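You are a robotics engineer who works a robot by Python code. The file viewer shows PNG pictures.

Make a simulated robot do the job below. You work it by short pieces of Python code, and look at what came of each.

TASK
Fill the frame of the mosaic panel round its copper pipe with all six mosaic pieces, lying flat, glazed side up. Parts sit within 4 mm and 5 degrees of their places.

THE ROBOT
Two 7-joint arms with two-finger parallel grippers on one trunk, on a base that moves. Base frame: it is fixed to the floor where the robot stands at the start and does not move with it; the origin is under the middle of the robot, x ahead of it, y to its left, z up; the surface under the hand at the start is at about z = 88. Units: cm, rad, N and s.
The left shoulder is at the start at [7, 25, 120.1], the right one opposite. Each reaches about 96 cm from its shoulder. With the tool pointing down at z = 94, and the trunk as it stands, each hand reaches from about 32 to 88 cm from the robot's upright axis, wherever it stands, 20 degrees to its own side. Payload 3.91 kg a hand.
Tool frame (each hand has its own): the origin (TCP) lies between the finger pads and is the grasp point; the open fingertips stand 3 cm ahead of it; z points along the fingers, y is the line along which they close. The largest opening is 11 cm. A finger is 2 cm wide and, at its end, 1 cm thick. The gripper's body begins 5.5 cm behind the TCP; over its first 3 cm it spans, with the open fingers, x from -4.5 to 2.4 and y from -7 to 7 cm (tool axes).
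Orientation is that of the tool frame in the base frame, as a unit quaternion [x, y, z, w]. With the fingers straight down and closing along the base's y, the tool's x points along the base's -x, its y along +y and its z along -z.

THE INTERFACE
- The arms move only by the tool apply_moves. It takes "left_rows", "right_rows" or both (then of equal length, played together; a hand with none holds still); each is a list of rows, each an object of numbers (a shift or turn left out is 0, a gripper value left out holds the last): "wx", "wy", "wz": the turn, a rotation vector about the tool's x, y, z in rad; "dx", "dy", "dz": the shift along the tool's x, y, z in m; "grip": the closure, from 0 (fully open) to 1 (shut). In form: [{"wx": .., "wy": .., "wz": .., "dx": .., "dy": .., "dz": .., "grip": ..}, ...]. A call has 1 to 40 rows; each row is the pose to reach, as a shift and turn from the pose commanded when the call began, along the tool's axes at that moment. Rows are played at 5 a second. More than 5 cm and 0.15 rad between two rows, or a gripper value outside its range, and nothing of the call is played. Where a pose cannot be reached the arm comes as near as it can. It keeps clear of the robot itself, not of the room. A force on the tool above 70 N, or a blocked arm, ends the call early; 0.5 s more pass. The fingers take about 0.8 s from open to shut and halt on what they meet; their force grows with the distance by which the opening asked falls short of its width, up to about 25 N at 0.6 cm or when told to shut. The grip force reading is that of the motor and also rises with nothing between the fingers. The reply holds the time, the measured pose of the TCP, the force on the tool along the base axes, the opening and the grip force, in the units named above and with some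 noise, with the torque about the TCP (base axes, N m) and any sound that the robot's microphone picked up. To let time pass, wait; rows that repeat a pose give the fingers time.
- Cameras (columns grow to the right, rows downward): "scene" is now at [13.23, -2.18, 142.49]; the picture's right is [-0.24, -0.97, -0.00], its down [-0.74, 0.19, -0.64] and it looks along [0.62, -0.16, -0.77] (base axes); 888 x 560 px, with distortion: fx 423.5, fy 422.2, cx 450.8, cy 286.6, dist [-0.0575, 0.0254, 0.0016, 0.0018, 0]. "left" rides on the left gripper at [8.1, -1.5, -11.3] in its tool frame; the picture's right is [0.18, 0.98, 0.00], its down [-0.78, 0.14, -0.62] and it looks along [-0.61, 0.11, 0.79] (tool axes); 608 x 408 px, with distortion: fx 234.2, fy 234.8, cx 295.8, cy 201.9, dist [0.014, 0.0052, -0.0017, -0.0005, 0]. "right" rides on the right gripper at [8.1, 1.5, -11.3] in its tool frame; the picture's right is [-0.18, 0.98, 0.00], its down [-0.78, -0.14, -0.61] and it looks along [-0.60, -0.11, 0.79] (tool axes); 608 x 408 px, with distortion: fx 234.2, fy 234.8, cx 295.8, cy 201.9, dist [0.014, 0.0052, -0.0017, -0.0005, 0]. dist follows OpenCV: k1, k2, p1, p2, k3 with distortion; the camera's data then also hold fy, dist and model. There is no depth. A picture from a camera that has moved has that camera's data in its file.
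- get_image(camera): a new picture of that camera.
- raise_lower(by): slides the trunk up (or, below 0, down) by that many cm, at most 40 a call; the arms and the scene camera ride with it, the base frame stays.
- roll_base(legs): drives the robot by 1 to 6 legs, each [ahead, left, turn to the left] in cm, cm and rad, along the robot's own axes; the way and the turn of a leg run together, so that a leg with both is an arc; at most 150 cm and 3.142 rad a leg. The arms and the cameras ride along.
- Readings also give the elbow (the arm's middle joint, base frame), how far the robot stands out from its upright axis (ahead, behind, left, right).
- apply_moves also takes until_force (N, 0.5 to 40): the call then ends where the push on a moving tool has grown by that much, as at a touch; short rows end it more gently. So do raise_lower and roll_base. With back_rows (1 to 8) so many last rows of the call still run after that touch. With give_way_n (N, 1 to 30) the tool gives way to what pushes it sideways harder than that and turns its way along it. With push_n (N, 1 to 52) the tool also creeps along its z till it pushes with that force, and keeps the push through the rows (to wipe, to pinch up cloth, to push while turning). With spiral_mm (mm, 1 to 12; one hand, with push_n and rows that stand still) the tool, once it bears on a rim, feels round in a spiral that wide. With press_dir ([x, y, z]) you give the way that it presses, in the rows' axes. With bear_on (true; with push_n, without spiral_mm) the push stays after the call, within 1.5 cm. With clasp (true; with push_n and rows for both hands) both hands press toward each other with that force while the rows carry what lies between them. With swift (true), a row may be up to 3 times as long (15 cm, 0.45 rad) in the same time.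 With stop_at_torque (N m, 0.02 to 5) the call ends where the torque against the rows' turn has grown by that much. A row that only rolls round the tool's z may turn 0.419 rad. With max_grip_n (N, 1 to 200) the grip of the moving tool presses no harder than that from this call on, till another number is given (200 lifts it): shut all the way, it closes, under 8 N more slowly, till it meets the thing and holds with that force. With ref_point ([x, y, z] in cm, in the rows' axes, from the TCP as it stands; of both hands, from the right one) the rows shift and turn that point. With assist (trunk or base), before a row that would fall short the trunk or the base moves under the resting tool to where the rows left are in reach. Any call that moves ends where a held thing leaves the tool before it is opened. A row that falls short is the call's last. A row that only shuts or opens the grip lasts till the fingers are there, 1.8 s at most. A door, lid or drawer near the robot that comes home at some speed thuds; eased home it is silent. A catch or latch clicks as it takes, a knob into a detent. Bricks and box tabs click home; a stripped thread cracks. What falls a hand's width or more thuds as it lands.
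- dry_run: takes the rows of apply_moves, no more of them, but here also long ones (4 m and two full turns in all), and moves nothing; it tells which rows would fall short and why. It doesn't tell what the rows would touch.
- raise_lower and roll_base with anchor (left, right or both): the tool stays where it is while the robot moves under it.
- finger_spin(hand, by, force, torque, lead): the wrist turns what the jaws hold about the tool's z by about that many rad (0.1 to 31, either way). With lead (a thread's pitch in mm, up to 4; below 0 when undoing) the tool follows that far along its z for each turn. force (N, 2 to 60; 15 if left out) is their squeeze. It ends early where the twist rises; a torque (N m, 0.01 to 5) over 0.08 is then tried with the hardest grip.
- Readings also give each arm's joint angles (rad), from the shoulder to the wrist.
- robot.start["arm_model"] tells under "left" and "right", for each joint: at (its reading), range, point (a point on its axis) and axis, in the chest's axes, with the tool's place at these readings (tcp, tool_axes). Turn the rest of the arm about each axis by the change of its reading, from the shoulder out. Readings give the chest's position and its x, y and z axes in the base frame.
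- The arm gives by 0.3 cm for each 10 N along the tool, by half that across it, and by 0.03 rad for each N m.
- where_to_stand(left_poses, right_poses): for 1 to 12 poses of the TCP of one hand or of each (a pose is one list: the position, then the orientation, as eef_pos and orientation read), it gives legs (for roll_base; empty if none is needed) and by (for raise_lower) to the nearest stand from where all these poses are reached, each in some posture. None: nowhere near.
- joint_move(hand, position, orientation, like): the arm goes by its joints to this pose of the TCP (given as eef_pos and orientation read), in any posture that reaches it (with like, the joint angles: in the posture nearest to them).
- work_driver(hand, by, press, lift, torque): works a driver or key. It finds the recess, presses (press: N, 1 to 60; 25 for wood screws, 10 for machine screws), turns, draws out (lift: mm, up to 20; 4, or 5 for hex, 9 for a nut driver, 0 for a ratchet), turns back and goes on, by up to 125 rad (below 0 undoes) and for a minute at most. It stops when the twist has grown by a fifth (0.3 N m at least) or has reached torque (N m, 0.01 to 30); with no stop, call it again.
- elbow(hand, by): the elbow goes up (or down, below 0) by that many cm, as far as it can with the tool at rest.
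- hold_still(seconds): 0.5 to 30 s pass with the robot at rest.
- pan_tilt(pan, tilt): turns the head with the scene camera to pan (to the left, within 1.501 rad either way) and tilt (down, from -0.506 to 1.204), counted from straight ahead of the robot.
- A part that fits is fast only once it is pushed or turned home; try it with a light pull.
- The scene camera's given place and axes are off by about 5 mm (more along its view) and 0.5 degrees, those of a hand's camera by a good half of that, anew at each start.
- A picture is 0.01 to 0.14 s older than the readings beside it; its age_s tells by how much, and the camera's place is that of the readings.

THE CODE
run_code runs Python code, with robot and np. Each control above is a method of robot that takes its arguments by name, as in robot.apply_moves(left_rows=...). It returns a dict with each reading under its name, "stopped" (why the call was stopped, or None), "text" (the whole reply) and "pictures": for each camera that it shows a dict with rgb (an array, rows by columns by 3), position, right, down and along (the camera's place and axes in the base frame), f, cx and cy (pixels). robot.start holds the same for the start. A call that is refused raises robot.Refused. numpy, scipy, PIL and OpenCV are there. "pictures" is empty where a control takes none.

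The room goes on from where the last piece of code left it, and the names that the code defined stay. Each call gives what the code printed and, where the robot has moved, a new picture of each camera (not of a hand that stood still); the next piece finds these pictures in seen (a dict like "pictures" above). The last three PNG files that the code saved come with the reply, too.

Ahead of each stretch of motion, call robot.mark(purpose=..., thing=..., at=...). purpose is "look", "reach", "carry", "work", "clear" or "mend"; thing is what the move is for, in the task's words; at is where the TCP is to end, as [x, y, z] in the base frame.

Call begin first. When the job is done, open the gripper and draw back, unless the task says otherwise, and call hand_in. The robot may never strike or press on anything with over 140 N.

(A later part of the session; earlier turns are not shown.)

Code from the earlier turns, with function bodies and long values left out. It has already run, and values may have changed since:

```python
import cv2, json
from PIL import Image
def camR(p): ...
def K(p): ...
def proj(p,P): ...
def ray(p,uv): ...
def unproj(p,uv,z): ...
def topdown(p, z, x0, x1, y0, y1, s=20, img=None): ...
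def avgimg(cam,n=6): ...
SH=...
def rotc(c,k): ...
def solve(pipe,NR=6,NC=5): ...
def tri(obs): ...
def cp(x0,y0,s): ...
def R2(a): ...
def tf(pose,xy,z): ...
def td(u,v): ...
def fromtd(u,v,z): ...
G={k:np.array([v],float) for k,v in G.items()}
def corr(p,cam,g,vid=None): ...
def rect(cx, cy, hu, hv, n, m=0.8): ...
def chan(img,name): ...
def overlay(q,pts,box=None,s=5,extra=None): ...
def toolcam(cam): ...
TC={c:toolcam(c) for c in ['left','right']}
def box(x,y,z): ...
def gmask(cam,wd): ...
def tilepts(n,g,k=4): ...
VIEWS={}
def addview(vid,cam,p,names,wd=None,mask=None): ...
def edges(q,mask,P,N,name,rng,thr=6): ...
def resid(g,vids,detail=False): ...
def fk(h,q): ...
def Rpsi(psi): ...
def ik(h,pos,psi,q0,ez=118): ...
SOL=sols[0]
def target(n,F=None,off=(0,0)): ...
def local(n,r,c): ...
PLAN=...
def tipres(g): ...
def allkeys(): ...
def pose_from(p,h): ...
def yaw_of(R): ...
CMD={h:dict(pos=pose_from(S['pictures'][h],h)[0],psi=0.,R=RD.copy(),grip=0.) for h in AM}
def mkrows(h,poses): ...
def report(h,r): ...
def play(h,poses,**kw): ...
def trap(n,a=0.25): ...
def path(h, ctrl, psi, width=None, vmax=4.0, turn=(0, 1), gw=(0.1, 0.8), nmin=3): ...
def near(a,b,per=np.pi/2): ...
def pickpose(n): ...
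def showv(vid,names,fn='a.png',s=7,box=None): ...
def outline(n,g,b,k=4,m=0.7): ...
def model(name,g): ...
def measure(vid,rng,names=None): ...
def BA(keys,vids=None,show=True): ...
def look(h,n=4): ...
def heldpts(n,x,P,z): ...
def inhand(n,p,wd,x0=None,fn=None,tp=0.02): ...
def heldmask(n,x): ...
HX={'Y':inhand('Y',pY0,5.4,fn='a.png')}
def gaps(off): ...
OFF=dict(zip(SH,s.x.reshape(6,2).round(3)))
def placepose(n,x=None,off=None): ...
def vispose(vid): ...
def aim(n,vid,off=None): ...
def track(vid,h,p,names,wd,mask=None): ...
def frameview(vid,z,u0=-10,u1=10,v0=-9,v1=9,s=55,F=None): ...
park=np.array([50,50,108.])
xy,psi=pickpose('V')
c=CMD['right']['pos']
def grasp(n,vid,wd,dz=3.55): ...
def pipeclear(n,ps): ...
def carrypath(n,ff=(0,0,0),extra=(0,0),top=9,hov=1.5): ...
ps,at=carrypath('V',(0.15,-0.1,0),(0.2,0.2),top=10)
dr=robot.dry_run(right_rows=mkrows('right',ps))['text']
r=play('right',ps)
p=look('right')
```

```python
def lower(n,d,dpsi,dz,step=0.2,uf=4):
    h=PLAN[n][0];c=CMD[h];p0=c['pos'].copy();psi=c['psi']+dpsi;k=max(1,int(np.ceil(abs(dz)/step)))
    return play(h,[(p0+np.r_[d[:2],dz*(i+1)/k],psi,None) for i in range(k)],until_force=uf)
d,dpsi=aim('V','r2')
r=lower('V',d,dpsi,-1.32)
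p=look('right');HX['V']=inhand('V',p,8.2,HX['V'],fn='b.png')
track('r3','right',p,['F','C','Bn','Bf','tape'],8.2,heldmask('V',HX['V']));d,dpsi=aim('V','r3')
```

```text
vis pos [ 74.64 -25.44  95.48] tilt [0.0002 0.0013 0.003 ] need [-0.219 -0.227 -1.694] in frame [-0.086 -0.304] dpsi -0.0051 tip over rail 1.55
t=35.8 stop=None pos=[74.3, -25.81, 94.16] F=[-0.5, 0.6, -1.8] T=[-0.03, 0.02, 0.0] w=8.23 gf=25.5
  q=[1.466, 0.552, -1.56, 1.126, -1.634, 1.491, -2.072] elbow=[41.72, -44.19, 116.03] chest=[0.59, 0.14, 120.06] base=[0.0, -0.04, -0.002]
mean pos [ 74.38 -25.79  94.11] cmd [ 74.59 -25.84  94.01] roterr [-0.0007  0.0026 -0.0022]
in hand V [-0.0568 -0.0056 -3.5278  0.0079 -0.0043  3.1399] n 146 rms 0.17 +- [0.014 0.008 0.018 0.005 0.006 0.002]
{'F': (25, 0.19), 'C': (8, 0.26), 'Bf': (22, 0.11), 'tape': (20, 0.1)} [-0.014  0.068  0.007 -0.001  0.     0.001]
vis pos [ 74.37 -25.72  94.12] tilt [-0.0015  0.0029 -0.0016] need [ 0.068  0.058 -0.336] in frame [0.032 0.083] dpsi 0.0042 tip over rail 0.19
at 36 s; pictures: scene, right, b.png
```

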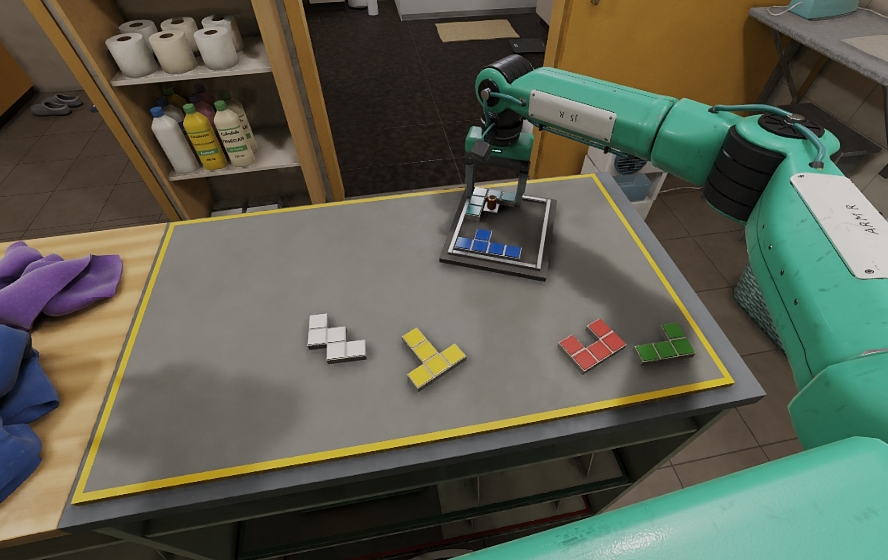

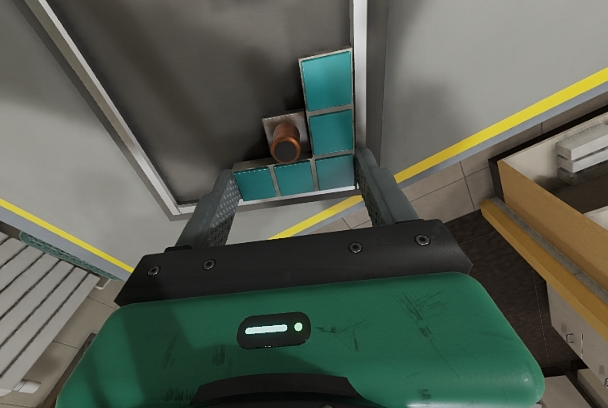

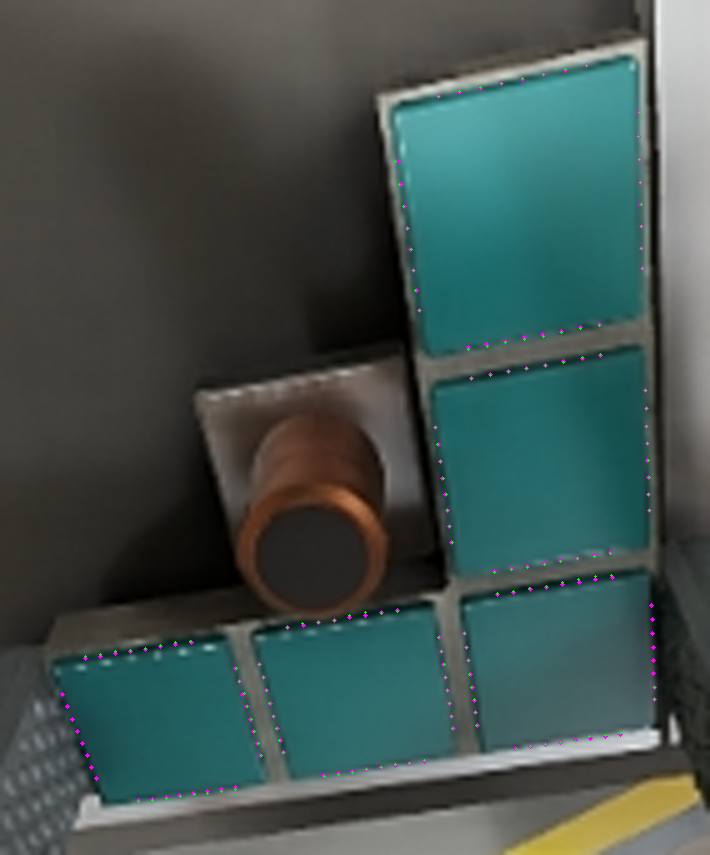

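```python
def release(n,wd,d=(0,0,0),dpsi=0):
    h=PLAN[n][0];c=CMD[h];p1=c['pos']+d;psi=c['psi']+dpsi
    if np.any(d) or dpsi: play(h,[(p1,psi,None)])
    robot.mark(purpose='clear',thing=NAME[n]+' mosaic piece',at=p1.tolist())
    return play(h,[(p1,psi,1-wd/11)])
NAME=dict(Y='blue',V='teal',W='white',T='yellow',U='red',L='green')
def status():
    for n in SH:
        if 'Q'+n in G:
            m=np.mean([local(n,*c) for c in SOL[n][3]],0);T=target(n)
            print(n,'offset',(R2(-G['F'][2])@(tf(G['Q'+n],m,0)-tf(T,m,0))[:2]).round(3),'wanted',OFF[n],'yaw',round(G['Q'+n][2]-T[2],4))
def reachpath(n,wd,top=8,ff=(0,0,0)):
    h=PLAN[n][0];xy,psi=pickpose(n);c=CMD[h]['pos'];e=np.r_[xy,96.5]+ff;Z=np.array([0,0,1.])
    return path(h,[c+5*Z,c+top*Z,c+(top+1)*Z,e+7*Z,e+4*Z,e],psi,wd,vmax=4.2,turn=(0.2,0.97),gw=(0.25,0.7)),np.r_[xy,92.7]
def reach(n,wd,**kw):
    h=PLAN[n][0];ps,at=reachpath(n,wd,**kw);dr=robot.dry_run(**{h+'_rows':mkrows(h,ps)})['text'];print(len(ps),dr,[q[0].round(1).tolist() for q in ps[:7]])
    assert dr.startswith('every row')
    robot.mark(purpose='reach',thing=NAME[n]+' mosaic piece',at=at.tolist())
    return play(h,ps)
r=release('V',9.2,np.r_[d[:2]*0.9,0],0.002)
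p=look('right');G['QV']=target('V',off=OFF['V'])
track('r4','right',p,['F','C','Bn','Bf','tape'],9.2,heldmask('V',HX['V']))
HX['V']=inhand('V',p,9.2,HX['V'],tp=0.01,fn='b.png');d,_=aim('V','r4')
VIEWS['r4']['mask']=gmask('right',9.7);measure('r4',2.5,['QV'])
assert abs(d[2])<0.2
r=reach('W',7.6,ff=(0.25,-0.2,0))
p=look('right');track('r5','right',p,['PW','PT','tape'],7.6)
BA(allkeys(),show=['zt','F','PW','hb','hf','h','cam_right','v_r5']);status();showv('r5',['PW'],s=5)
```

```text
t=36.3 stop=None pos=[74.5, -25.81, 94.0] F=[-1.0, -0.9, -0.8] T=[-0.03, -0.02, 0.0] w=8.23 gf=25.2
  q=[1.466, 0.548, -1.559, 1.121, -1.632, 1.491, -2.075] elbow=[41.79, -44.18, 116.35] chest=[0.58, 0.14, 120.06] base=[0.0, -0.04, -0.002]
t=37.0 stop=None pos=[74.5, -25.77, 94.01] F=[-0.1, 0.1, -0.1] T=[-0.01, 0.04, 0.0] w=9.2 gf=0.1
  q=[1.466, 0.548, -1.56, 1.121, -1.634, 1.491, -2.08] elbow=[41.79, -44.18, 116.35] chest=[0.57, 0.15, 120.06] base=[0.0, -0.04, -0.002]
mean pos [ 74.47 -25.72  94.07] cmd [ 74.65 -25.79  94.01] roterr [-0.0022  0.0028  0.0034]
{'F': (24, 0.1), 'C': (8, 0.2), 'Bf': (22, 0.1), 'tape': (19, 0.1)} [-0.014  0.071  0.032 -0.     0.001  0.001]
in hand V [-0.0602 -0.0345 -3.8297  0.0029 -0.0008  3.1311] n 159 rms 0.22 +- [0.013 0.006 0.016 0.004 0.005 0.002]
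vis pos [ 74.45 -25.64  94.1 ] tilt [-0.0022  0.0034  0.0045] need [ 0.004  0.006 -0.01 ] in frame [0.001 0.008] dpsi 0.0049 tip over rail 0.16
14 every row is in reach [[74.7, -25.8, 94.9], [74.6, -25.7, 97.5], [73.1, -23.9, 100.2], [70.7, -20.7, 101.3], [68.1, -17.5, 101.8], [65.5, -14.2, 102.1], [62.9, -11.0, 102.1]]
t=40.2 stop=None pos=[49.12, 6.07, 96.69] F=[-0.5, 1.5, 0.2] T=[-0.01, -0.03, 0.01] w=7.5 gf=0.1
  q=[1.501, 0.204, -1.602, 1.765, -1.648, 1.538, 0.087] elbow=[46.65, -31.15, 117.06] chest=[0.37, 0.28, 119.92] base=[0.0, -0.04, -0.002]
mean pos [49.19  6.06 96.64] cmd [49.5   5.97 96.5 ] roterr [0.0009 0.0039 0.0002]
{'PW': (47, 0.6), 'tape': (15, 0.11)} [-0.053 -0.02   0.015  0.     0.001 -0.001]
zt [89.1014] +- [0.101]
h [1.2247] +- [0.013]
hb [1.1563] +- [0.02]
hf [0.7324] +- [0.012]
PW [53.7241  8.5738 -0.0934] +- [0.029 0.029 0.003]
F [ 67.0203 -25.0018  -0.4917] +- [0.029 0.026 0.001]
cam_right [ 0.0954 -0.1385 -0.368  -0.0027 -0.0007 -0.0032] +- [0.022 0.061 0.083 0.001 0.001 0.001]
v_r5 [-0.0458 -0.0389  0.0009  0.0002  0.0009 -0.001 ] +- [0.036 0.038 0.035 0.001 0.001 0.001]
Y offset [ 0.01  -0.065] wanted [-0.08  -0.023] yaw 0.0085
V offset [0.075 0.078] wanted [0.061 0.079] yaw -0.0047
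at 40 s; pictures: scene, right, b.png, a.png
```

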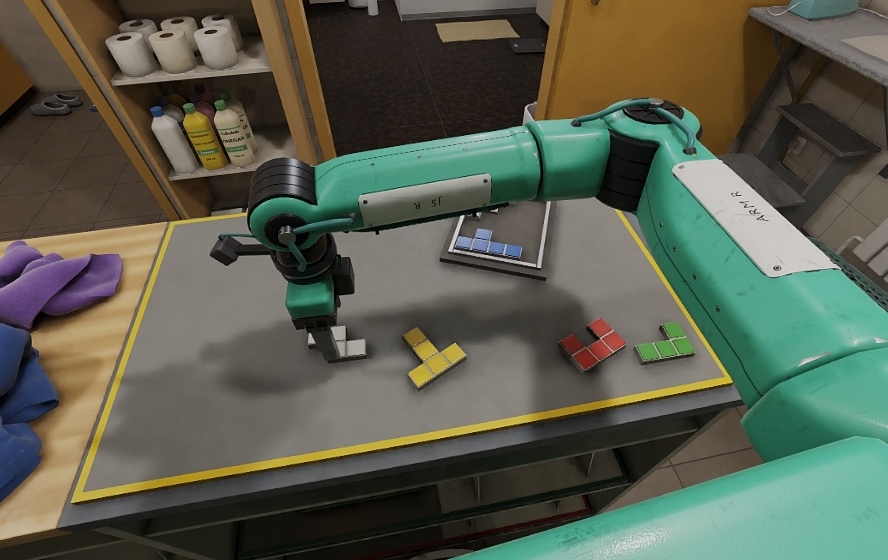

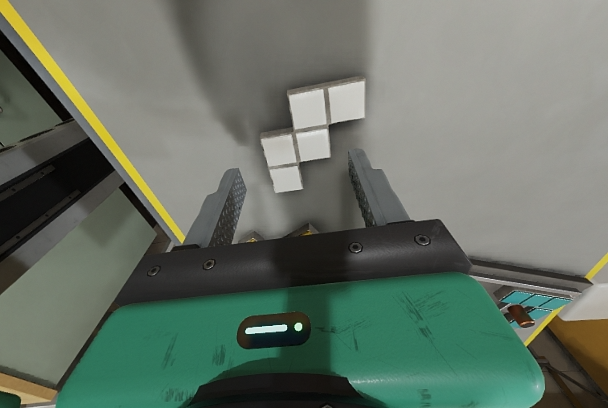

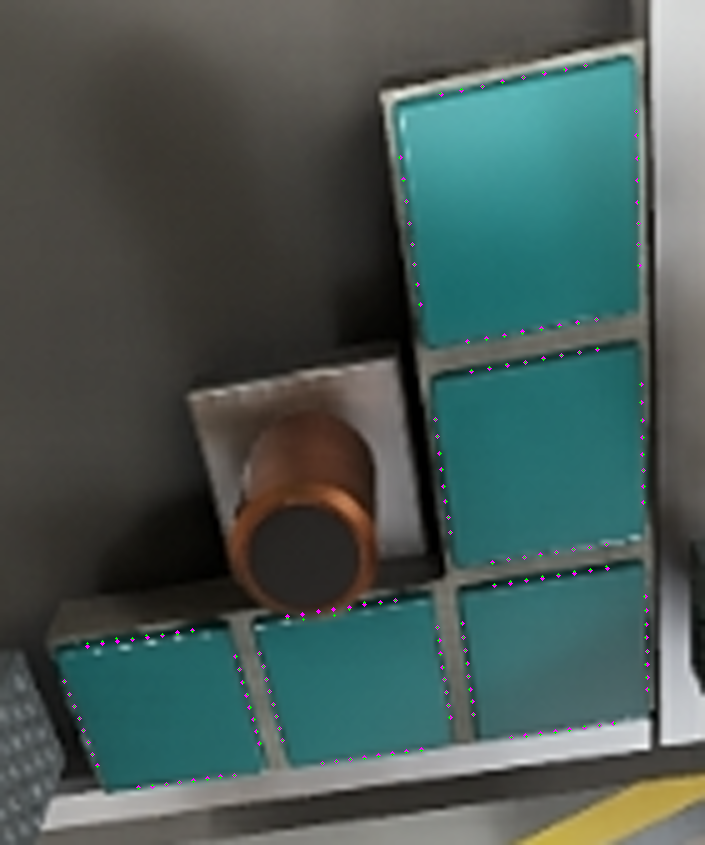

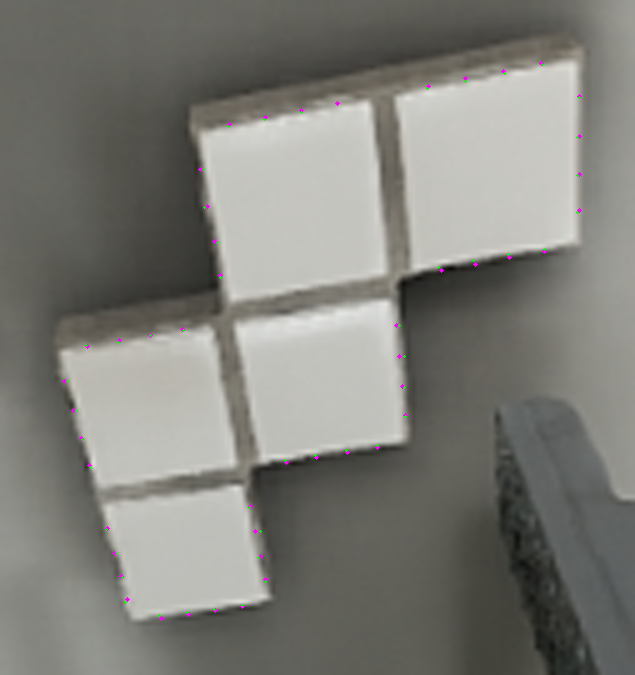

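```python
def tilepts(n,g,k=4):
    p=g['p'][0];a=g['aW' if n=='W' else 'a'][0]
    L=[rect(-r*p,-c*p,a,a,k,0.6) for r,c in SH[n]]
    return np.concatenate([l[0] for l in L]),np.concatenate([l[1] for l in L])
_chan0=chan
def chan(img,name):
    return img[...,2].astype(float) if name in('PW','QW') else _chan0(img,name)
for v in VIEWS.values():
    v['obs'].pop('PW',None)
    if 'PW' in v['names']: v['names'].remove('PW')
G['aW'][0]=1.23
for rng in [2,1.5]:
    measure('r5',rng,['PW']);BA(['PW','aW','v_r5'],['r5','s0'],show=2)
print(np.std(resid(G,['r5'],True)['r5','PW']))
r=grasp('W','r5',7.0,dz=3.62)
p=look('right');HX['W']=inhand('W',p,r['right_gripper_width'],fn='a.png');pW0=p
```

```text
PW [53.7383  8.638  -0.0944] +- [0.023 0.064 0.003]
aW [1.2457] +- [0.006]
v_r5 [-0.0469  0.0025 -0.0222  0.0004  0.0011 -0.0002] +- [0.033 0.06  0.027 0.001 0.001 0.001]
PW [53.7384  8.6384 -0.0946] +- [0.023 0.064 0.003]
aW [1.2457] +- [0.006]
v_r5 [-0.0476  0.0025 -0.0231  0.0004  0.0011 -0.0002] +- [0.033 0.06  0.027 0.001 0.001 0.001]
0.34428141210905827
need [ 0.15  0.17 -3.89] -0.0009
t=41.1 stop=None pos=[49.38, 6.36, 92.67] F=[0.8, -0.1, 0.6] T=[0.01, 0.01, 0.03] w=6.99 gf=0.0
  q=[1.45, 0.194, -1.644, 1.737, -1.703, 1.494, 0.075] elbow=[46.32, -30.66, 114.79] chest=[0.38, 0.3, 119.92] base=[0.0, -0.04, -0.002]
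t=42.2 stop=None pos=[49.42, 6.37, 92.69] F=[-0.7, 0.3, 0.0] T=[0.02, -0.01, -0.01] w=5.44 gf=25.2
  q=[1.45, 0.194, -1.644, 1.733, -1.702, 1.496, 0.073] elbow=[46.32, -30.66, 114.79] chest=[0.38, 0.31, 119.92] base=[0.0, -0.04, -0.002]
mean pos [49.45  6.32 92.77] cmd [49.66  6.14 92.61] roterr [-0.004   0.0049  0.0007]
in hand W [ 0.0948  0.0012 -3.5697  0.0119  0.0019  1.5687] n 136 rms 0.31 +- [0.021 0.009 0.027 0.007 0.006 0.002]
at 42 s; pictures: scene, right, a.png
```

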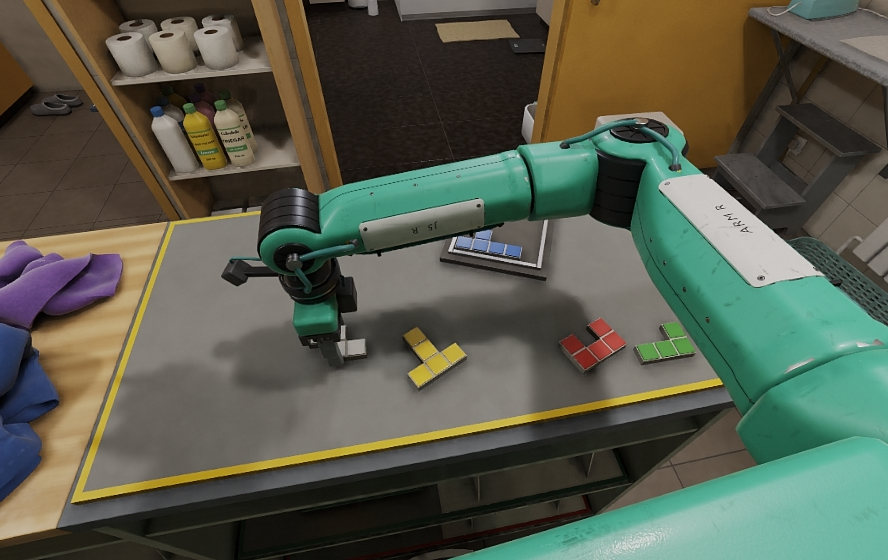

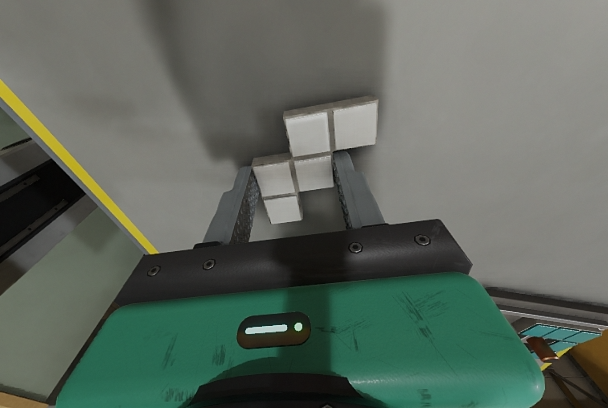

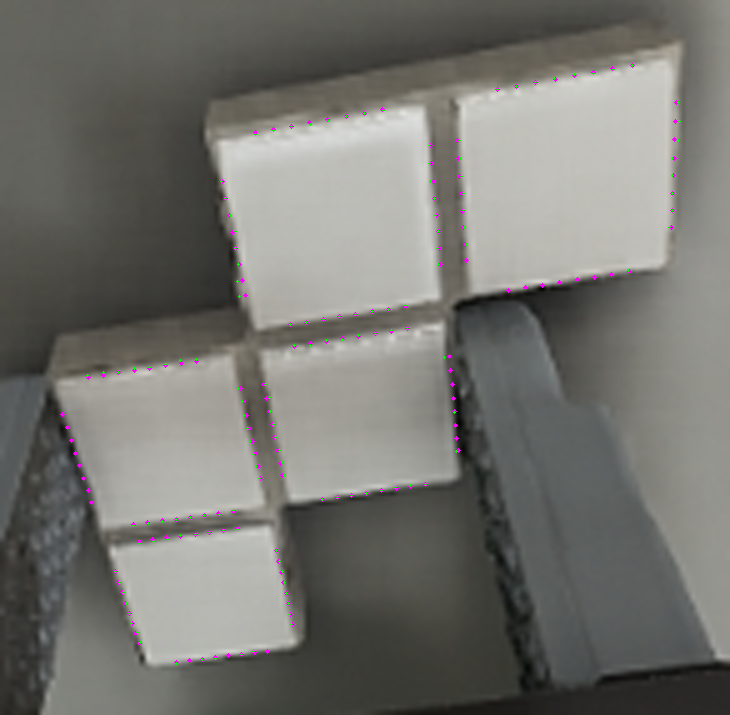

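```python
OFF['W']=np.array([0.03,0.02])
def carry(n,**kw):
    h=PLAN[n][0];ps,at=carrypath(n,**kw);pc=pipeclear(n,ps);dr=robot.dry_run(**{h+'_rows':mkrows(h,ps)})['text'];print(len(ps),dr,pc)
    assert dr.startswith('every row') and all(a>0.45 or b>95.8 for a,b in pc)
    robot.mark(purpose='carry',thing=NAME[n]+' mosaic piece',at=at.tolist())
    return play(h,ps)
r=carry('W',ff=(0.2,-0.15,-0.1),extra=(-0.1,0),top=8,hov=1.9)
p=look('right');HX['W']=inhand('W',p,5.44,HX['W'],fn='b.png',tp=0.01)
def pipemask(vid,F=None):
    v=VIEWS[vid];q=corr(v['p'],v['cam'],G,vid);a=np.linspace(0,6.28,20);P=np.c_[np.cos(a),np.sin(a)]*1.02+[1.5*G['p'][0],G['p'][0]]
    m=np.zeros(v['mask'].shape,np.uint8)
    cv2.fillConvexPoly(m,cv2.convexHull(proj(q,np.r_[tf(G['F'],P,91),tf(G['F'],P,93.9)]).round().astype(np.int32)),1)
    return cv2.dilate(m,np.ones((5,5),np.uint8))
def track(vid,h,p,names,wd,mask=None):
    addview(vid,h,p,names,wd,mask)
    if 'C' in names: VIEWS[vid]['mask']|=pipemask(vid)
    for rng in [4,2,1.5]:
        measure(vid,rng); BA(['v_'+vid],[vid],show=False)
    print({k[1]:(len(x),round(float(np.median(np.abs(x))),2)) for k,x in resid(G,[vid],True).items()},G['v_'+vid].round(3))
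track('r6','right',p,['F','C','Bn','Bf','QV','QY'],5.44,heldmask('W',HX['W']))
BA(allkeys(),show=['zt','F','cam_right','v_r6']);status();HX['W']=inhand('W',p,5.44,HX['W'],tp=0.01);inhand('W',pW0,5.44,HX['W'],tp=0.01)
aim('W','r6');showv('r6',['F','C','QV','QY'],s=3,box=(120,0,520,270))
```

```text
20 every row is in reach [(33.93, 89.4), (33.95, 90.6), (33.91, 92.4), (32.97, 94.6), (30.38, 96.2), (27.36, 97.0), (24.33, 97.5), (21.39, 97.8), (18.56, 98.0), (15.52, 98.1), (12.48, 98.2), (9.61, 98.2), (6.99, 98.1), (4.74, 97.9), (3.19, 97.5), (1.69, 96.9), (0.44, 95.4), (0.27, 93.6), (0.27, 92.4), (0.27, 92.0)]
Traceback (most recent call last):
  File "code23", line 8, in <module>
    r=carry('W',ff=(0.2,-0.15,-0.1),extra=(-0.1,0),top=8,hov=1.9)
  File "code23", line 5, in carry
    assert dr.startswith('every row') and all(a>0.45 or b>95.8 for a,b in pc)
           ^^^^^^^^^^^^^^^^^^^^^^^^^^^^^^^^^^^^^^^^^^^^^^^^^^^^^^^^^^^^^^^^^^
AssertionError
at 42 s; pictures: scene
```

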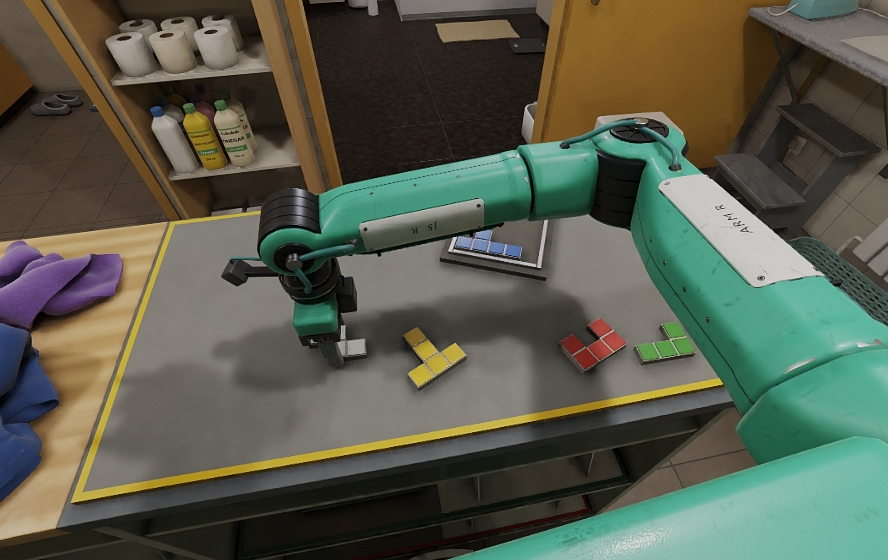

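```python
def carry(n,**kw):
    h=PLAN[n][0];ps,at=carrypath(n,**kw);pc=pipeclear(n,[(a-kw['ff'],b,c) for a,b,c in ps]);dr=robot.dry_run(**{h+'_rows':mkrows(h,ps)})['text'];print(len(ps),dr,pc[-7:])
    assert dr.startswith('every row') and all(a>0.45 or b>95.8 for a,b in pc)
    robot.mark(purpose='carry',thing=NAME[n]+' mosaic piece',at=at.tolist())
    return play(h,ps)
def pipemask(vid,F=None):
    v=VIEWS[vid];q=corr(v['p'],v['cam'],G,vid);a=np.linspace(0,6.28,20);P=np.c_[np.cos(a),np.sin(a)]*1.02+[1.5*G['p'][0],G['p'][0]]
    m=np.zeros(v['mask'].shape,np.uint8)
    cv2.fillConvexPoly(m,cv2.convexHull(proj(q,np.r_[tf(G['F'],P,91),tf(G['F'],P,93.9)]).round().astype(np.int32)),1)
    return cv2.dilate(m,np.ones((5,5),np.uint8))
def track(vid,h,p,names,wd,mask=None):
    addview(vid,h,p,names,wd,mask)
    if 'C' in names: VIEWS[vid]['mask']|=pipemask(vid)
    for rng in [4,2,1.5]:
        measure(vid,rng); BA(['v_'+vid],[vid],show=False)
    print({k[1]:(len(x),round(float(np.median(np.abs(x))),2)) for k,x in resid(G,[vid],True).items()},G['v_'+vid].round(3))
r=carry('W',ff=(0.2,-0.15,-0.1),extra=(-0.13,0),top=8,hov=1.9)
p=look('right');HX['W']=inhand('W',p,5.44,HX['W'],fn='b.png',tp=0.01)
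track('r6','right',p,['F','C','Bn','Bf','QV','QY'],5.44,heldmask('W',HX['W']))
BA(allkeys(),show=['zt','F','cam_right','v_r6']);status();HX['W']=inhand('W',p,5.44,HX['W'],tp=0.01);inhand('W',pW0,5.44,HX['W'],tp=0.01)
aim('W','r6');showv('r6',['F','C','QV','QY'],s=3,box=(120,0,520,270))
```

```text
20 every row is in reach [(5.01, 98.0), (3.45, 97.6), (1.96, 97.0), (0.72, 95.5), (0.55, 93.7), (0.55, 92.5), (0.55, 92.1)]
t=46.6 stop=None pos=[67.71, -20.66, 95.63] F=[1.3, -1.0, -1.3] T=[0.02, 0.01, 0.02] w=5.44 gf=25.2
  q=[1.478, 0.614, -1.555, 1.436, -1.646, 1.522, 1.309] elbow=[40.52, -46.51, 116.95] chest=[0.48, 0.18, 120.0] base=[0.0, -0.04, -0.002]
mean pos [ 67.74 -20.59  95.66] cmd [ 67.98 -20.75  95.63] roterr [-0.003   0.001   0.0042]
in hand W [-0.0456  0.0394 -3.3558  0.0324 -0.0026  1.5842] n 131 rms 0.4 +- [0.02  0.011 0.026 0.007 0.006 0.002]
{'F': (37, 0.11), 'C': (10, 0.3), 'Bf': (16, 0.19), 'QV': (58, 0.2), 'QY': (11, 0.19)} [ 0.006 -0.106 -0.01   0.    -0.    -0.   ]
zt [89.1191] +- [0.101]
F [ 67.0206 -24.9914  -0.4914] +- [0.025 0.024 0.001]
cam_right [ 0.1065 -0.1464 -0.3808 -0.0029 -0.0009 -0.0035] +- [0.021 0.061 0.082 0.001 0.001 0.001]
v_r6 [-0.0126 -0.0718 -0.0061 -0.0001 -0.0002 -0.0002] +- [0.039 0.035 0.026 0.001 0.001 0.001]
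Y offset [ 0.012 -0.065] wanted [-0.08  -0.023] yaw 0.0084
V offset [0.061 0.085] wanted [0.061 0.079] yaw -0.0049
in hand W [-0.0626  0.0504 -3.3526  0.0328 -0.0028  1.5845] n 131 rms 0.4 +- [0.02  0.011 0.026 0.007 0.006 0.002]
in hand W [ 0.0783  0.0102 -3.5674  0.0105  0.0017  1.5687] n 136 rms 0.31 +- [0.019 0.009 0.026 0.006 0.005 0.002]
vis pos [ 67.73 -20.66  95.66] tilt [-0.0031  0.0008  0.004 ] need [ 0.047  0.132 -2.037] in frame [-0.021  0.139] dpsi -0.0196 tip over rail 1.71
at 47 s; pictures: scene, right, b.png, a.png
```

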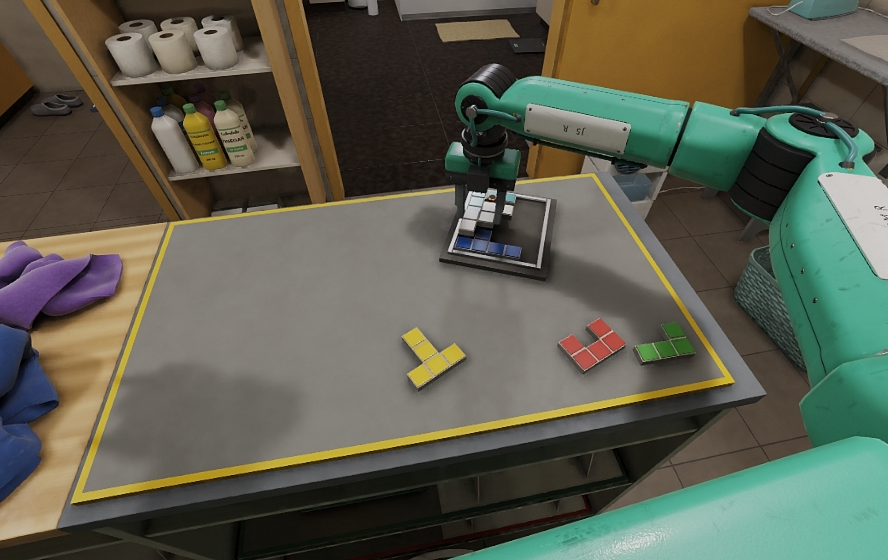

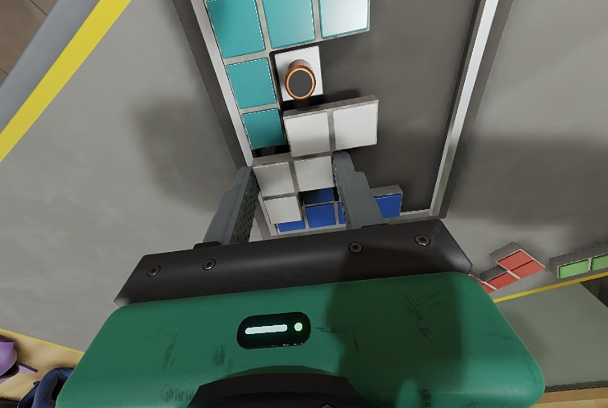

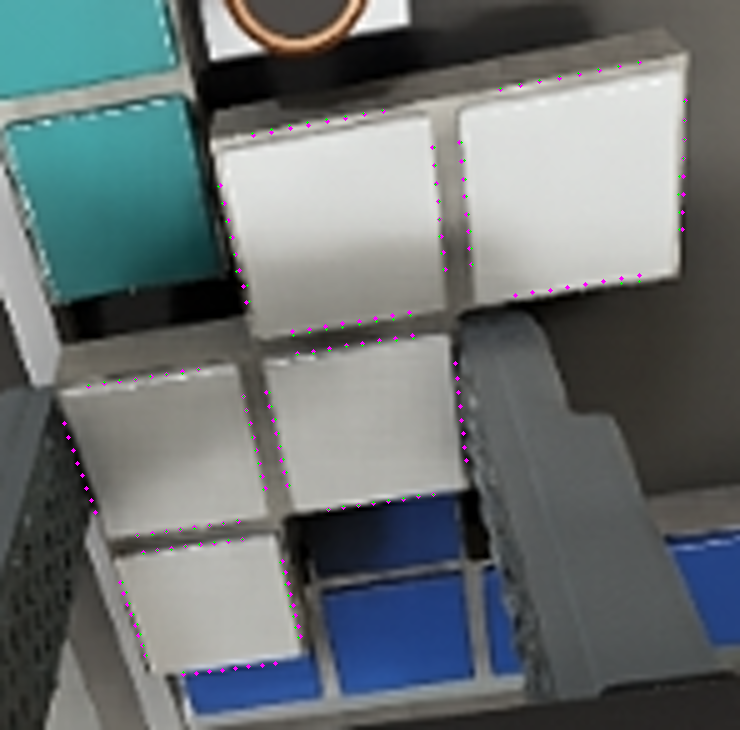

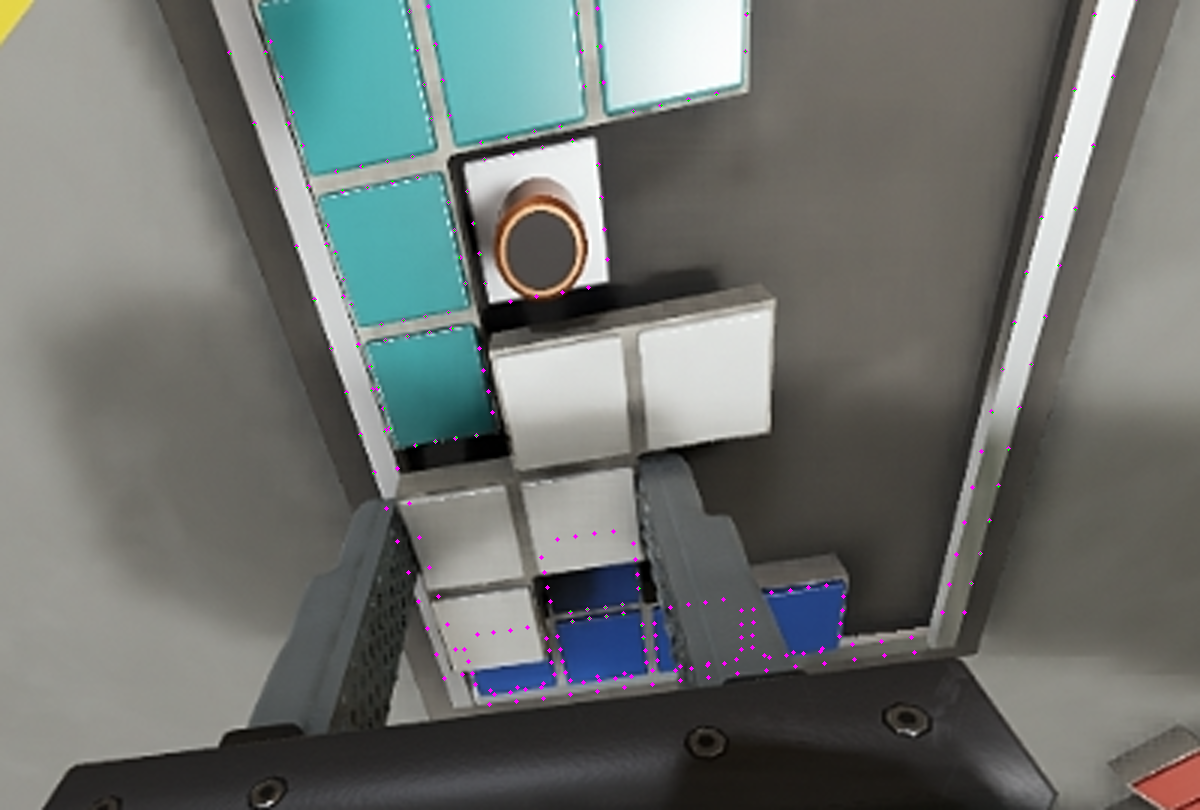

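```python
x=inhand('W',pW0,5.44,HX['W'],tp=0.003)
def wire(n,x,p,box,s=6):
    h=PLAN[n][0];q=corr(TC[h],h,G);q['rgb']=p['rgb'];P,_=outline(n,G,1.35,5,1.0)
    return overlay(q,np.r_[heldpts(n,x,P,1.13)[0]],box,s,proj(q,heldpts(n,x,P,0)[0]))
Image.fromarray(np.concatenate([wire('W',x,pp,(245,88,385,232)) for pp in(pW0,p)],1)).save('a.png')
HX['W']=x;d,dpsi=aim('W','r6')
```

```text
in hand W [ 0.0843  0.0035 -3.5748  0.0034  0.0011  1.5671] n 135 rms 0.31 +- [0.015 0.007 0.023 0.004 0.003 0.002]
vis pos [ 67.73 -20.66  95.66] tilt [-0.0031  0.0008  0.004 ] need [ 0.155  0.023 -1.814] in frame [0.126 0.094] dpsi -0.0022 tip over rail 1.71
at 47 s; pictures: a.png
```

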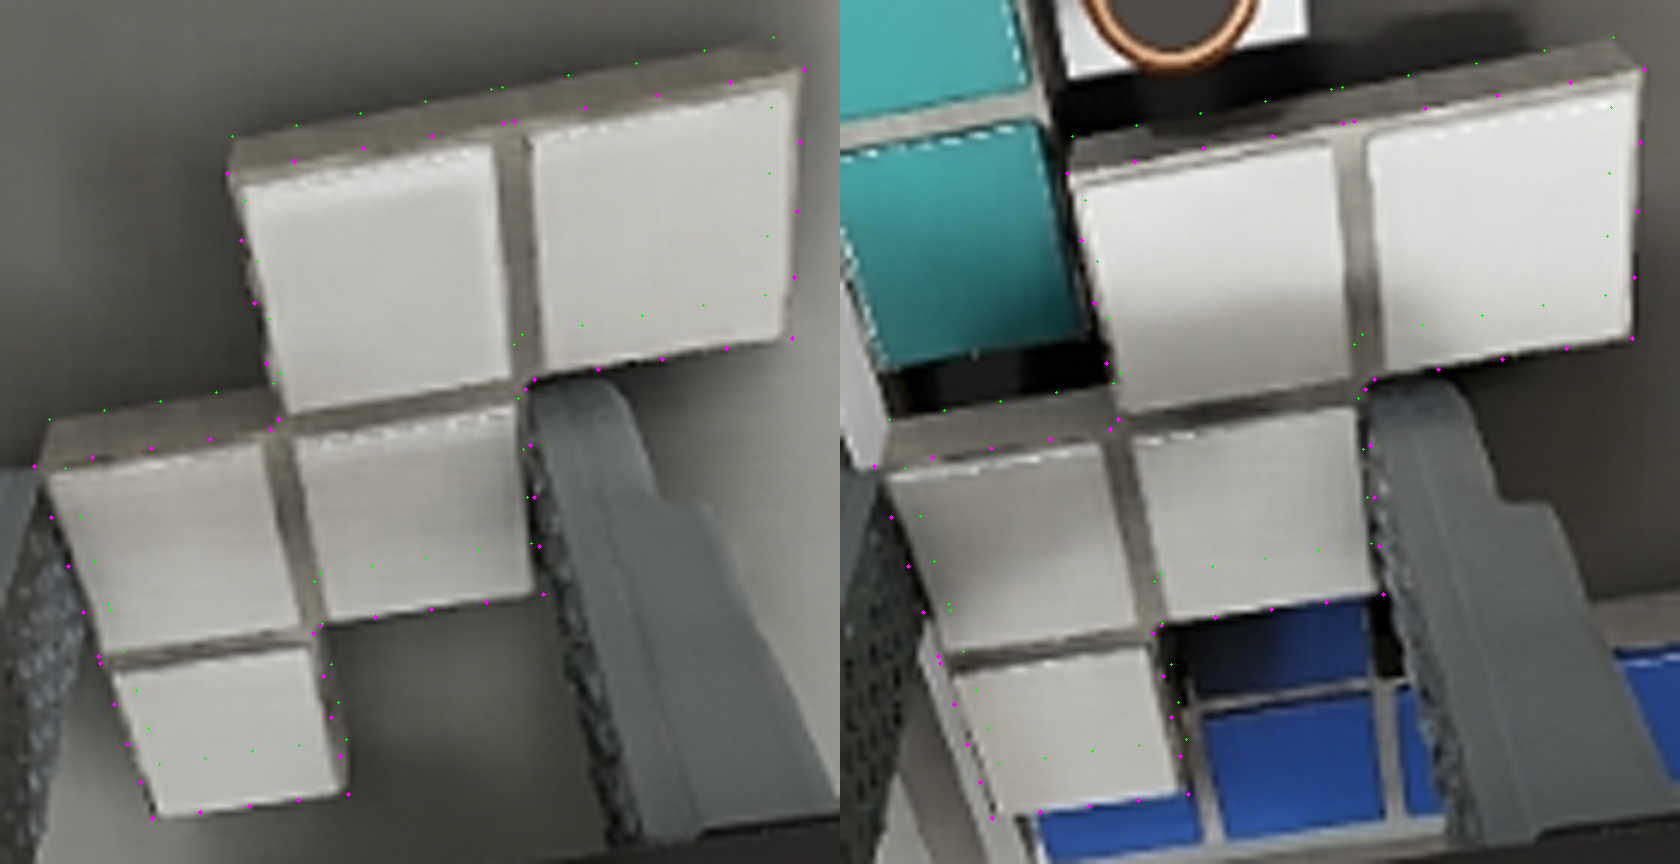

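```python
r=lower('W',d,dpsi,-0.45)
p=look('right');track('r7','right',p,['F','C','Bn','Bf','QV','QY'],5.44,heldmask('W',HX['W']));d,dpsi=aim('W','r7')
if not r['stopped'] and np.linalg.norm(d[:2])<0.09 and abs(dpsi)<0.012:
    r=lower('W',d*0.7,dpsi*0.5,94.13-vispose('r7')[0][2],step=0.15,uf=3.5)
    p=look('right');track('r8','right',p,['F','C','Bn','Bf','QV','QY'],5.44,heldmask('W',HX['W']));d,dpsi=aim('W','r8')
Image.fromarray(wire('W',HX['W'],p,(200,20,440,250),5)).save('a.png')
```

```text
t=47.5 stop=None pos=[67.79, -20.63, 95.29] F=[0.3, -1.1, -0.3] T=[0.03, -0.01, 0.01] w=5.44 gf=25.4
  q=[1.471, 0.611, -1.557, 1.431, -1.649, 1.515, 1.307] elbow=[40.72, -46.32, 116.81] chest=[0.48, 0.18, 120.0] base=[0.0, -0.04, -0.002]
mean pos [ 67.83 -20.58  95.25] cmd [ 68.13 -20.73  95.18] roterr [-0.0023  0.001   0.0067]
{'F': (35, 0.2), 'C': (8, 0.15), 'Bf': (13, 0.1), 'QV': (60, 0.19), 'QY': (12, 0.1)} [ 0.025 -0.041  0.04  -0.    -0.    -0.   ]
vis pos [ 67.86 -20.62  95.28] tilt [-0.0025  0.0008  0.0063] need [ 0.022 -0.026 -1.443] in frame [ 0.032 -0.012] dpsi -0.0023 tip over rail 1.34
t=49.5 stop=None pos=[67.8, -20.53, 94.03] F=[-0.5, 0.4, -0.6] T=[-0.02, 0.04, 0.0] w=5.44 gf=24.3
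  q=[1.456, 0.607, -1.562, 1.421, -1.66, 1.501, 1.312] elbow=[40.81, -46.21, 116.16] chest=[0.48, 0.18, 120.0] base=[0.0, -0.04, -0.002]
mean pos [ 67.9  -20.56  94.09] cmd [ 68.15 -20.75  94.02] roterr [-0.004   0.0003 -0.0015]
{'F': (36, 0.1), 'C': (8, 0.1), 'Bf': (13, 0.1), 'QV': (56, 0.2), 'QY': (4, 0.05)} [ 0.013 -0.039  0.02   0.     0.    -0.   ]
vis pos [ 67.91 -20.6   94.11] tilt [-0.0039  0.0004 -0.0016] need [-0.031 -0.036 -0.265] in frame [-0.01  -0.046] dpsi 0.0068 tip over rail 0.16
at 50 s; pictures: scene, right, a.png
```

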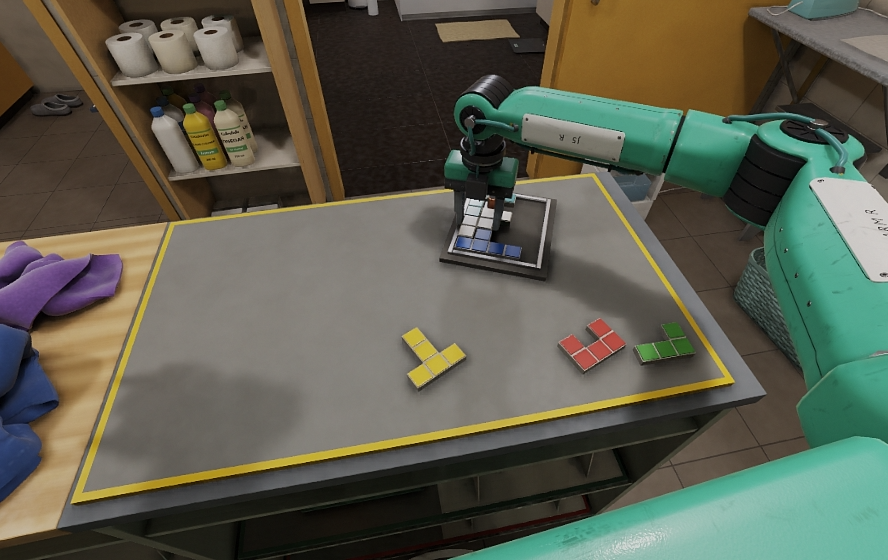

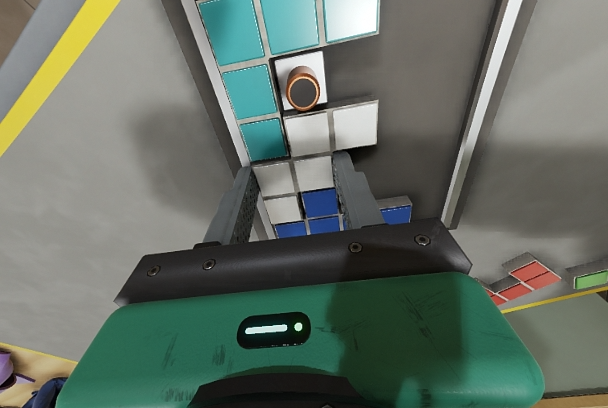

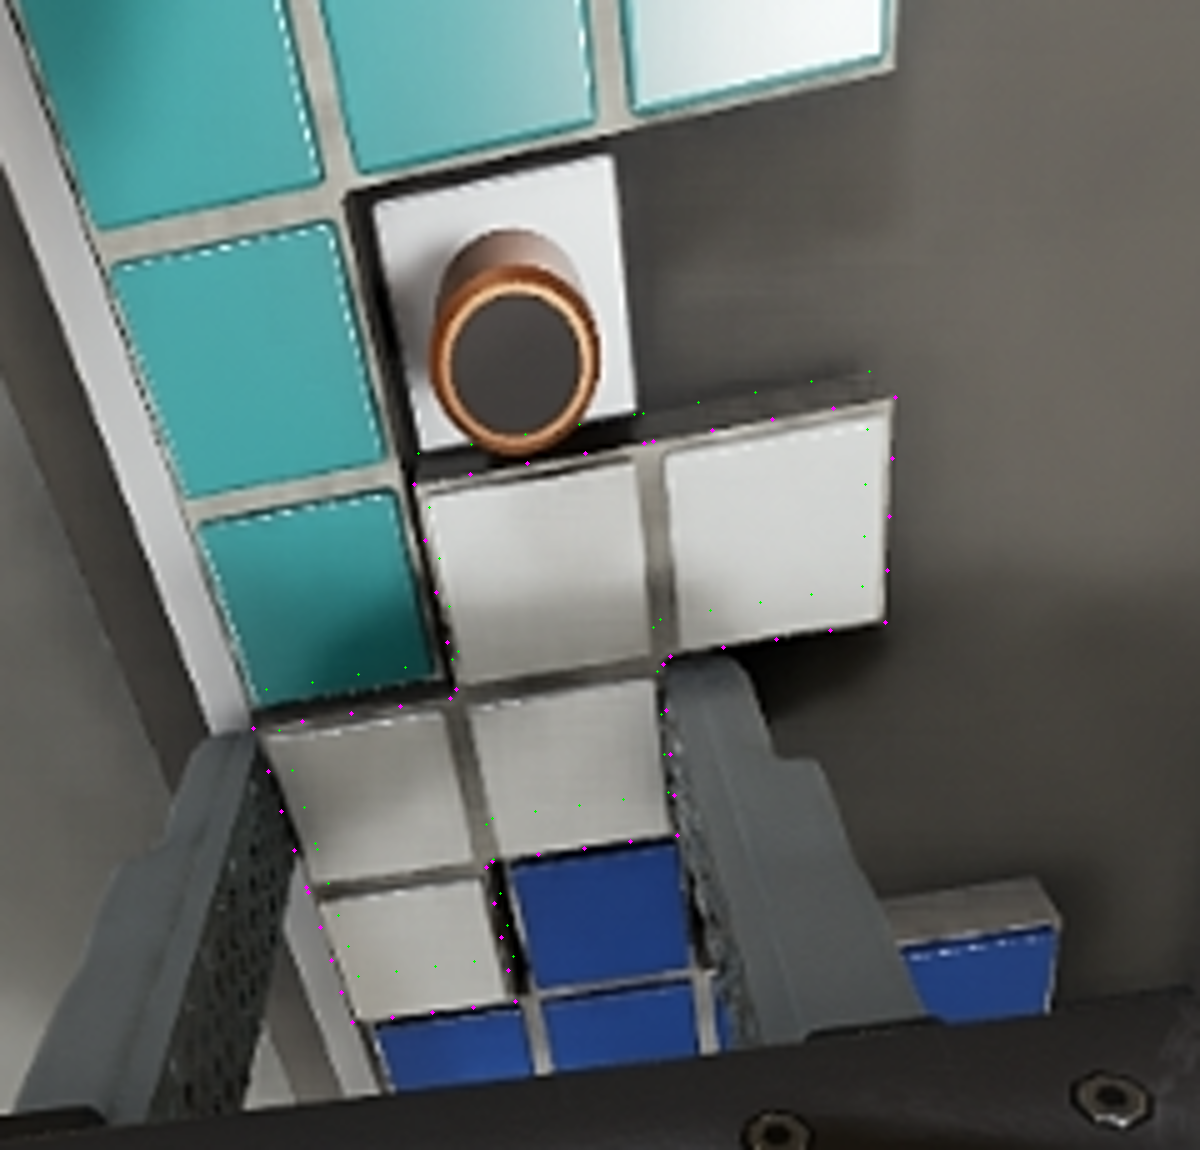

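```python
def fvec(u,v,z=0): return np.r_[R2(G['F'][2])@[u,v],z]
c=CMD['right'];p0=c['pos'].copy();psi=c['psi']+0.003
robot.mark(purpose='work',thing='blue mosaic piece, pushed snug with the white piece',at=(vispose('r8')[0]+fvec(-.32,0)).tolist())
r=play('right',[(p0+fvec(u,0),psi,None) for u in(-.12,-.22,-.32)],until_force=5)
p=look('right');track('r9','right',p,['F','C','Bn','Bf','QV'],5.44,heldmask('W',HX['W']))
def retire(n):
    # the piece has been moved: keep its old sightings under another name
    k='Q'+n;new=k+str(sum(a.startswith(k) for a in G));G[new]=G[k].copy()
    for v in VIEWS.values():
        if k in v['obs']: v['obs'][new]=v['obs'].pop(k)
        v['names']=[new if a==k else a for a in v['names']]
retire('Y');G['QY'][:2]+=fvec(-.15,0)[:2]
m0=VIEWS['r9']['mask'];VIEWS['r9']['mask']=cv2.erode(m0,np.ones((5,5),np.uint8))
for rng in[2.5,1.5]:
    measure('r9',rng,['QY']);BA(['QY'],['r9'],show=rng==1.5)
status();OFF['W']=np.array([-0.02,0.04]);d,dpsi=aim('W','r9');showv('r9',['QY'],s=6)
```

```text
t=50.5 stop=None pos=[67.63, -20.45, 94.14] F=[2.0, -0.5, -1.3] T=[0.0, -0.07, 0.08] w=5.44 gf=25.0
  q=[1.457, 0.611, -1.562, 1.435, -1.662, 1.501, 1.319] elbow=[40.53, -46.4, 116.1] chest=[0.53, 0.17, 120.0] base=[0.0, -0.04, -0.002]
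mean pos [ 67.7  -20.42  94.16] cmd [ 67.87 -20.6   94.02] roterr [-0.0023 -0.0027 -0.0019]
{'F': (35, 0.19), 'C': (10, 0.14), 'Bf': (12, 0.1), 'QV': (51, 0.13)} [-0.008 -0.096 -0.063 -0.001  0.    -0.001]
QY [ 63.3853 -16.7533   1.0719] +- [0.103 0.033 0.027]
Y offset [-0.107 -0.068] wanted [-0.08  -0.023] yaw -0.0074
V offset [0.061 0.085] wanted [0.061 0.079] yaw -0.0049
vis pos [ 67.69 -20.52  94.09] tilt [-0.0035 -0.0025 -0.0029] need [ 0.144 -0.078 -0.251] in frame [ 0.164 -0.001] dpsi 0.0051 tip over rail 0.14
at 51 s; pictures: scene, a.png
```

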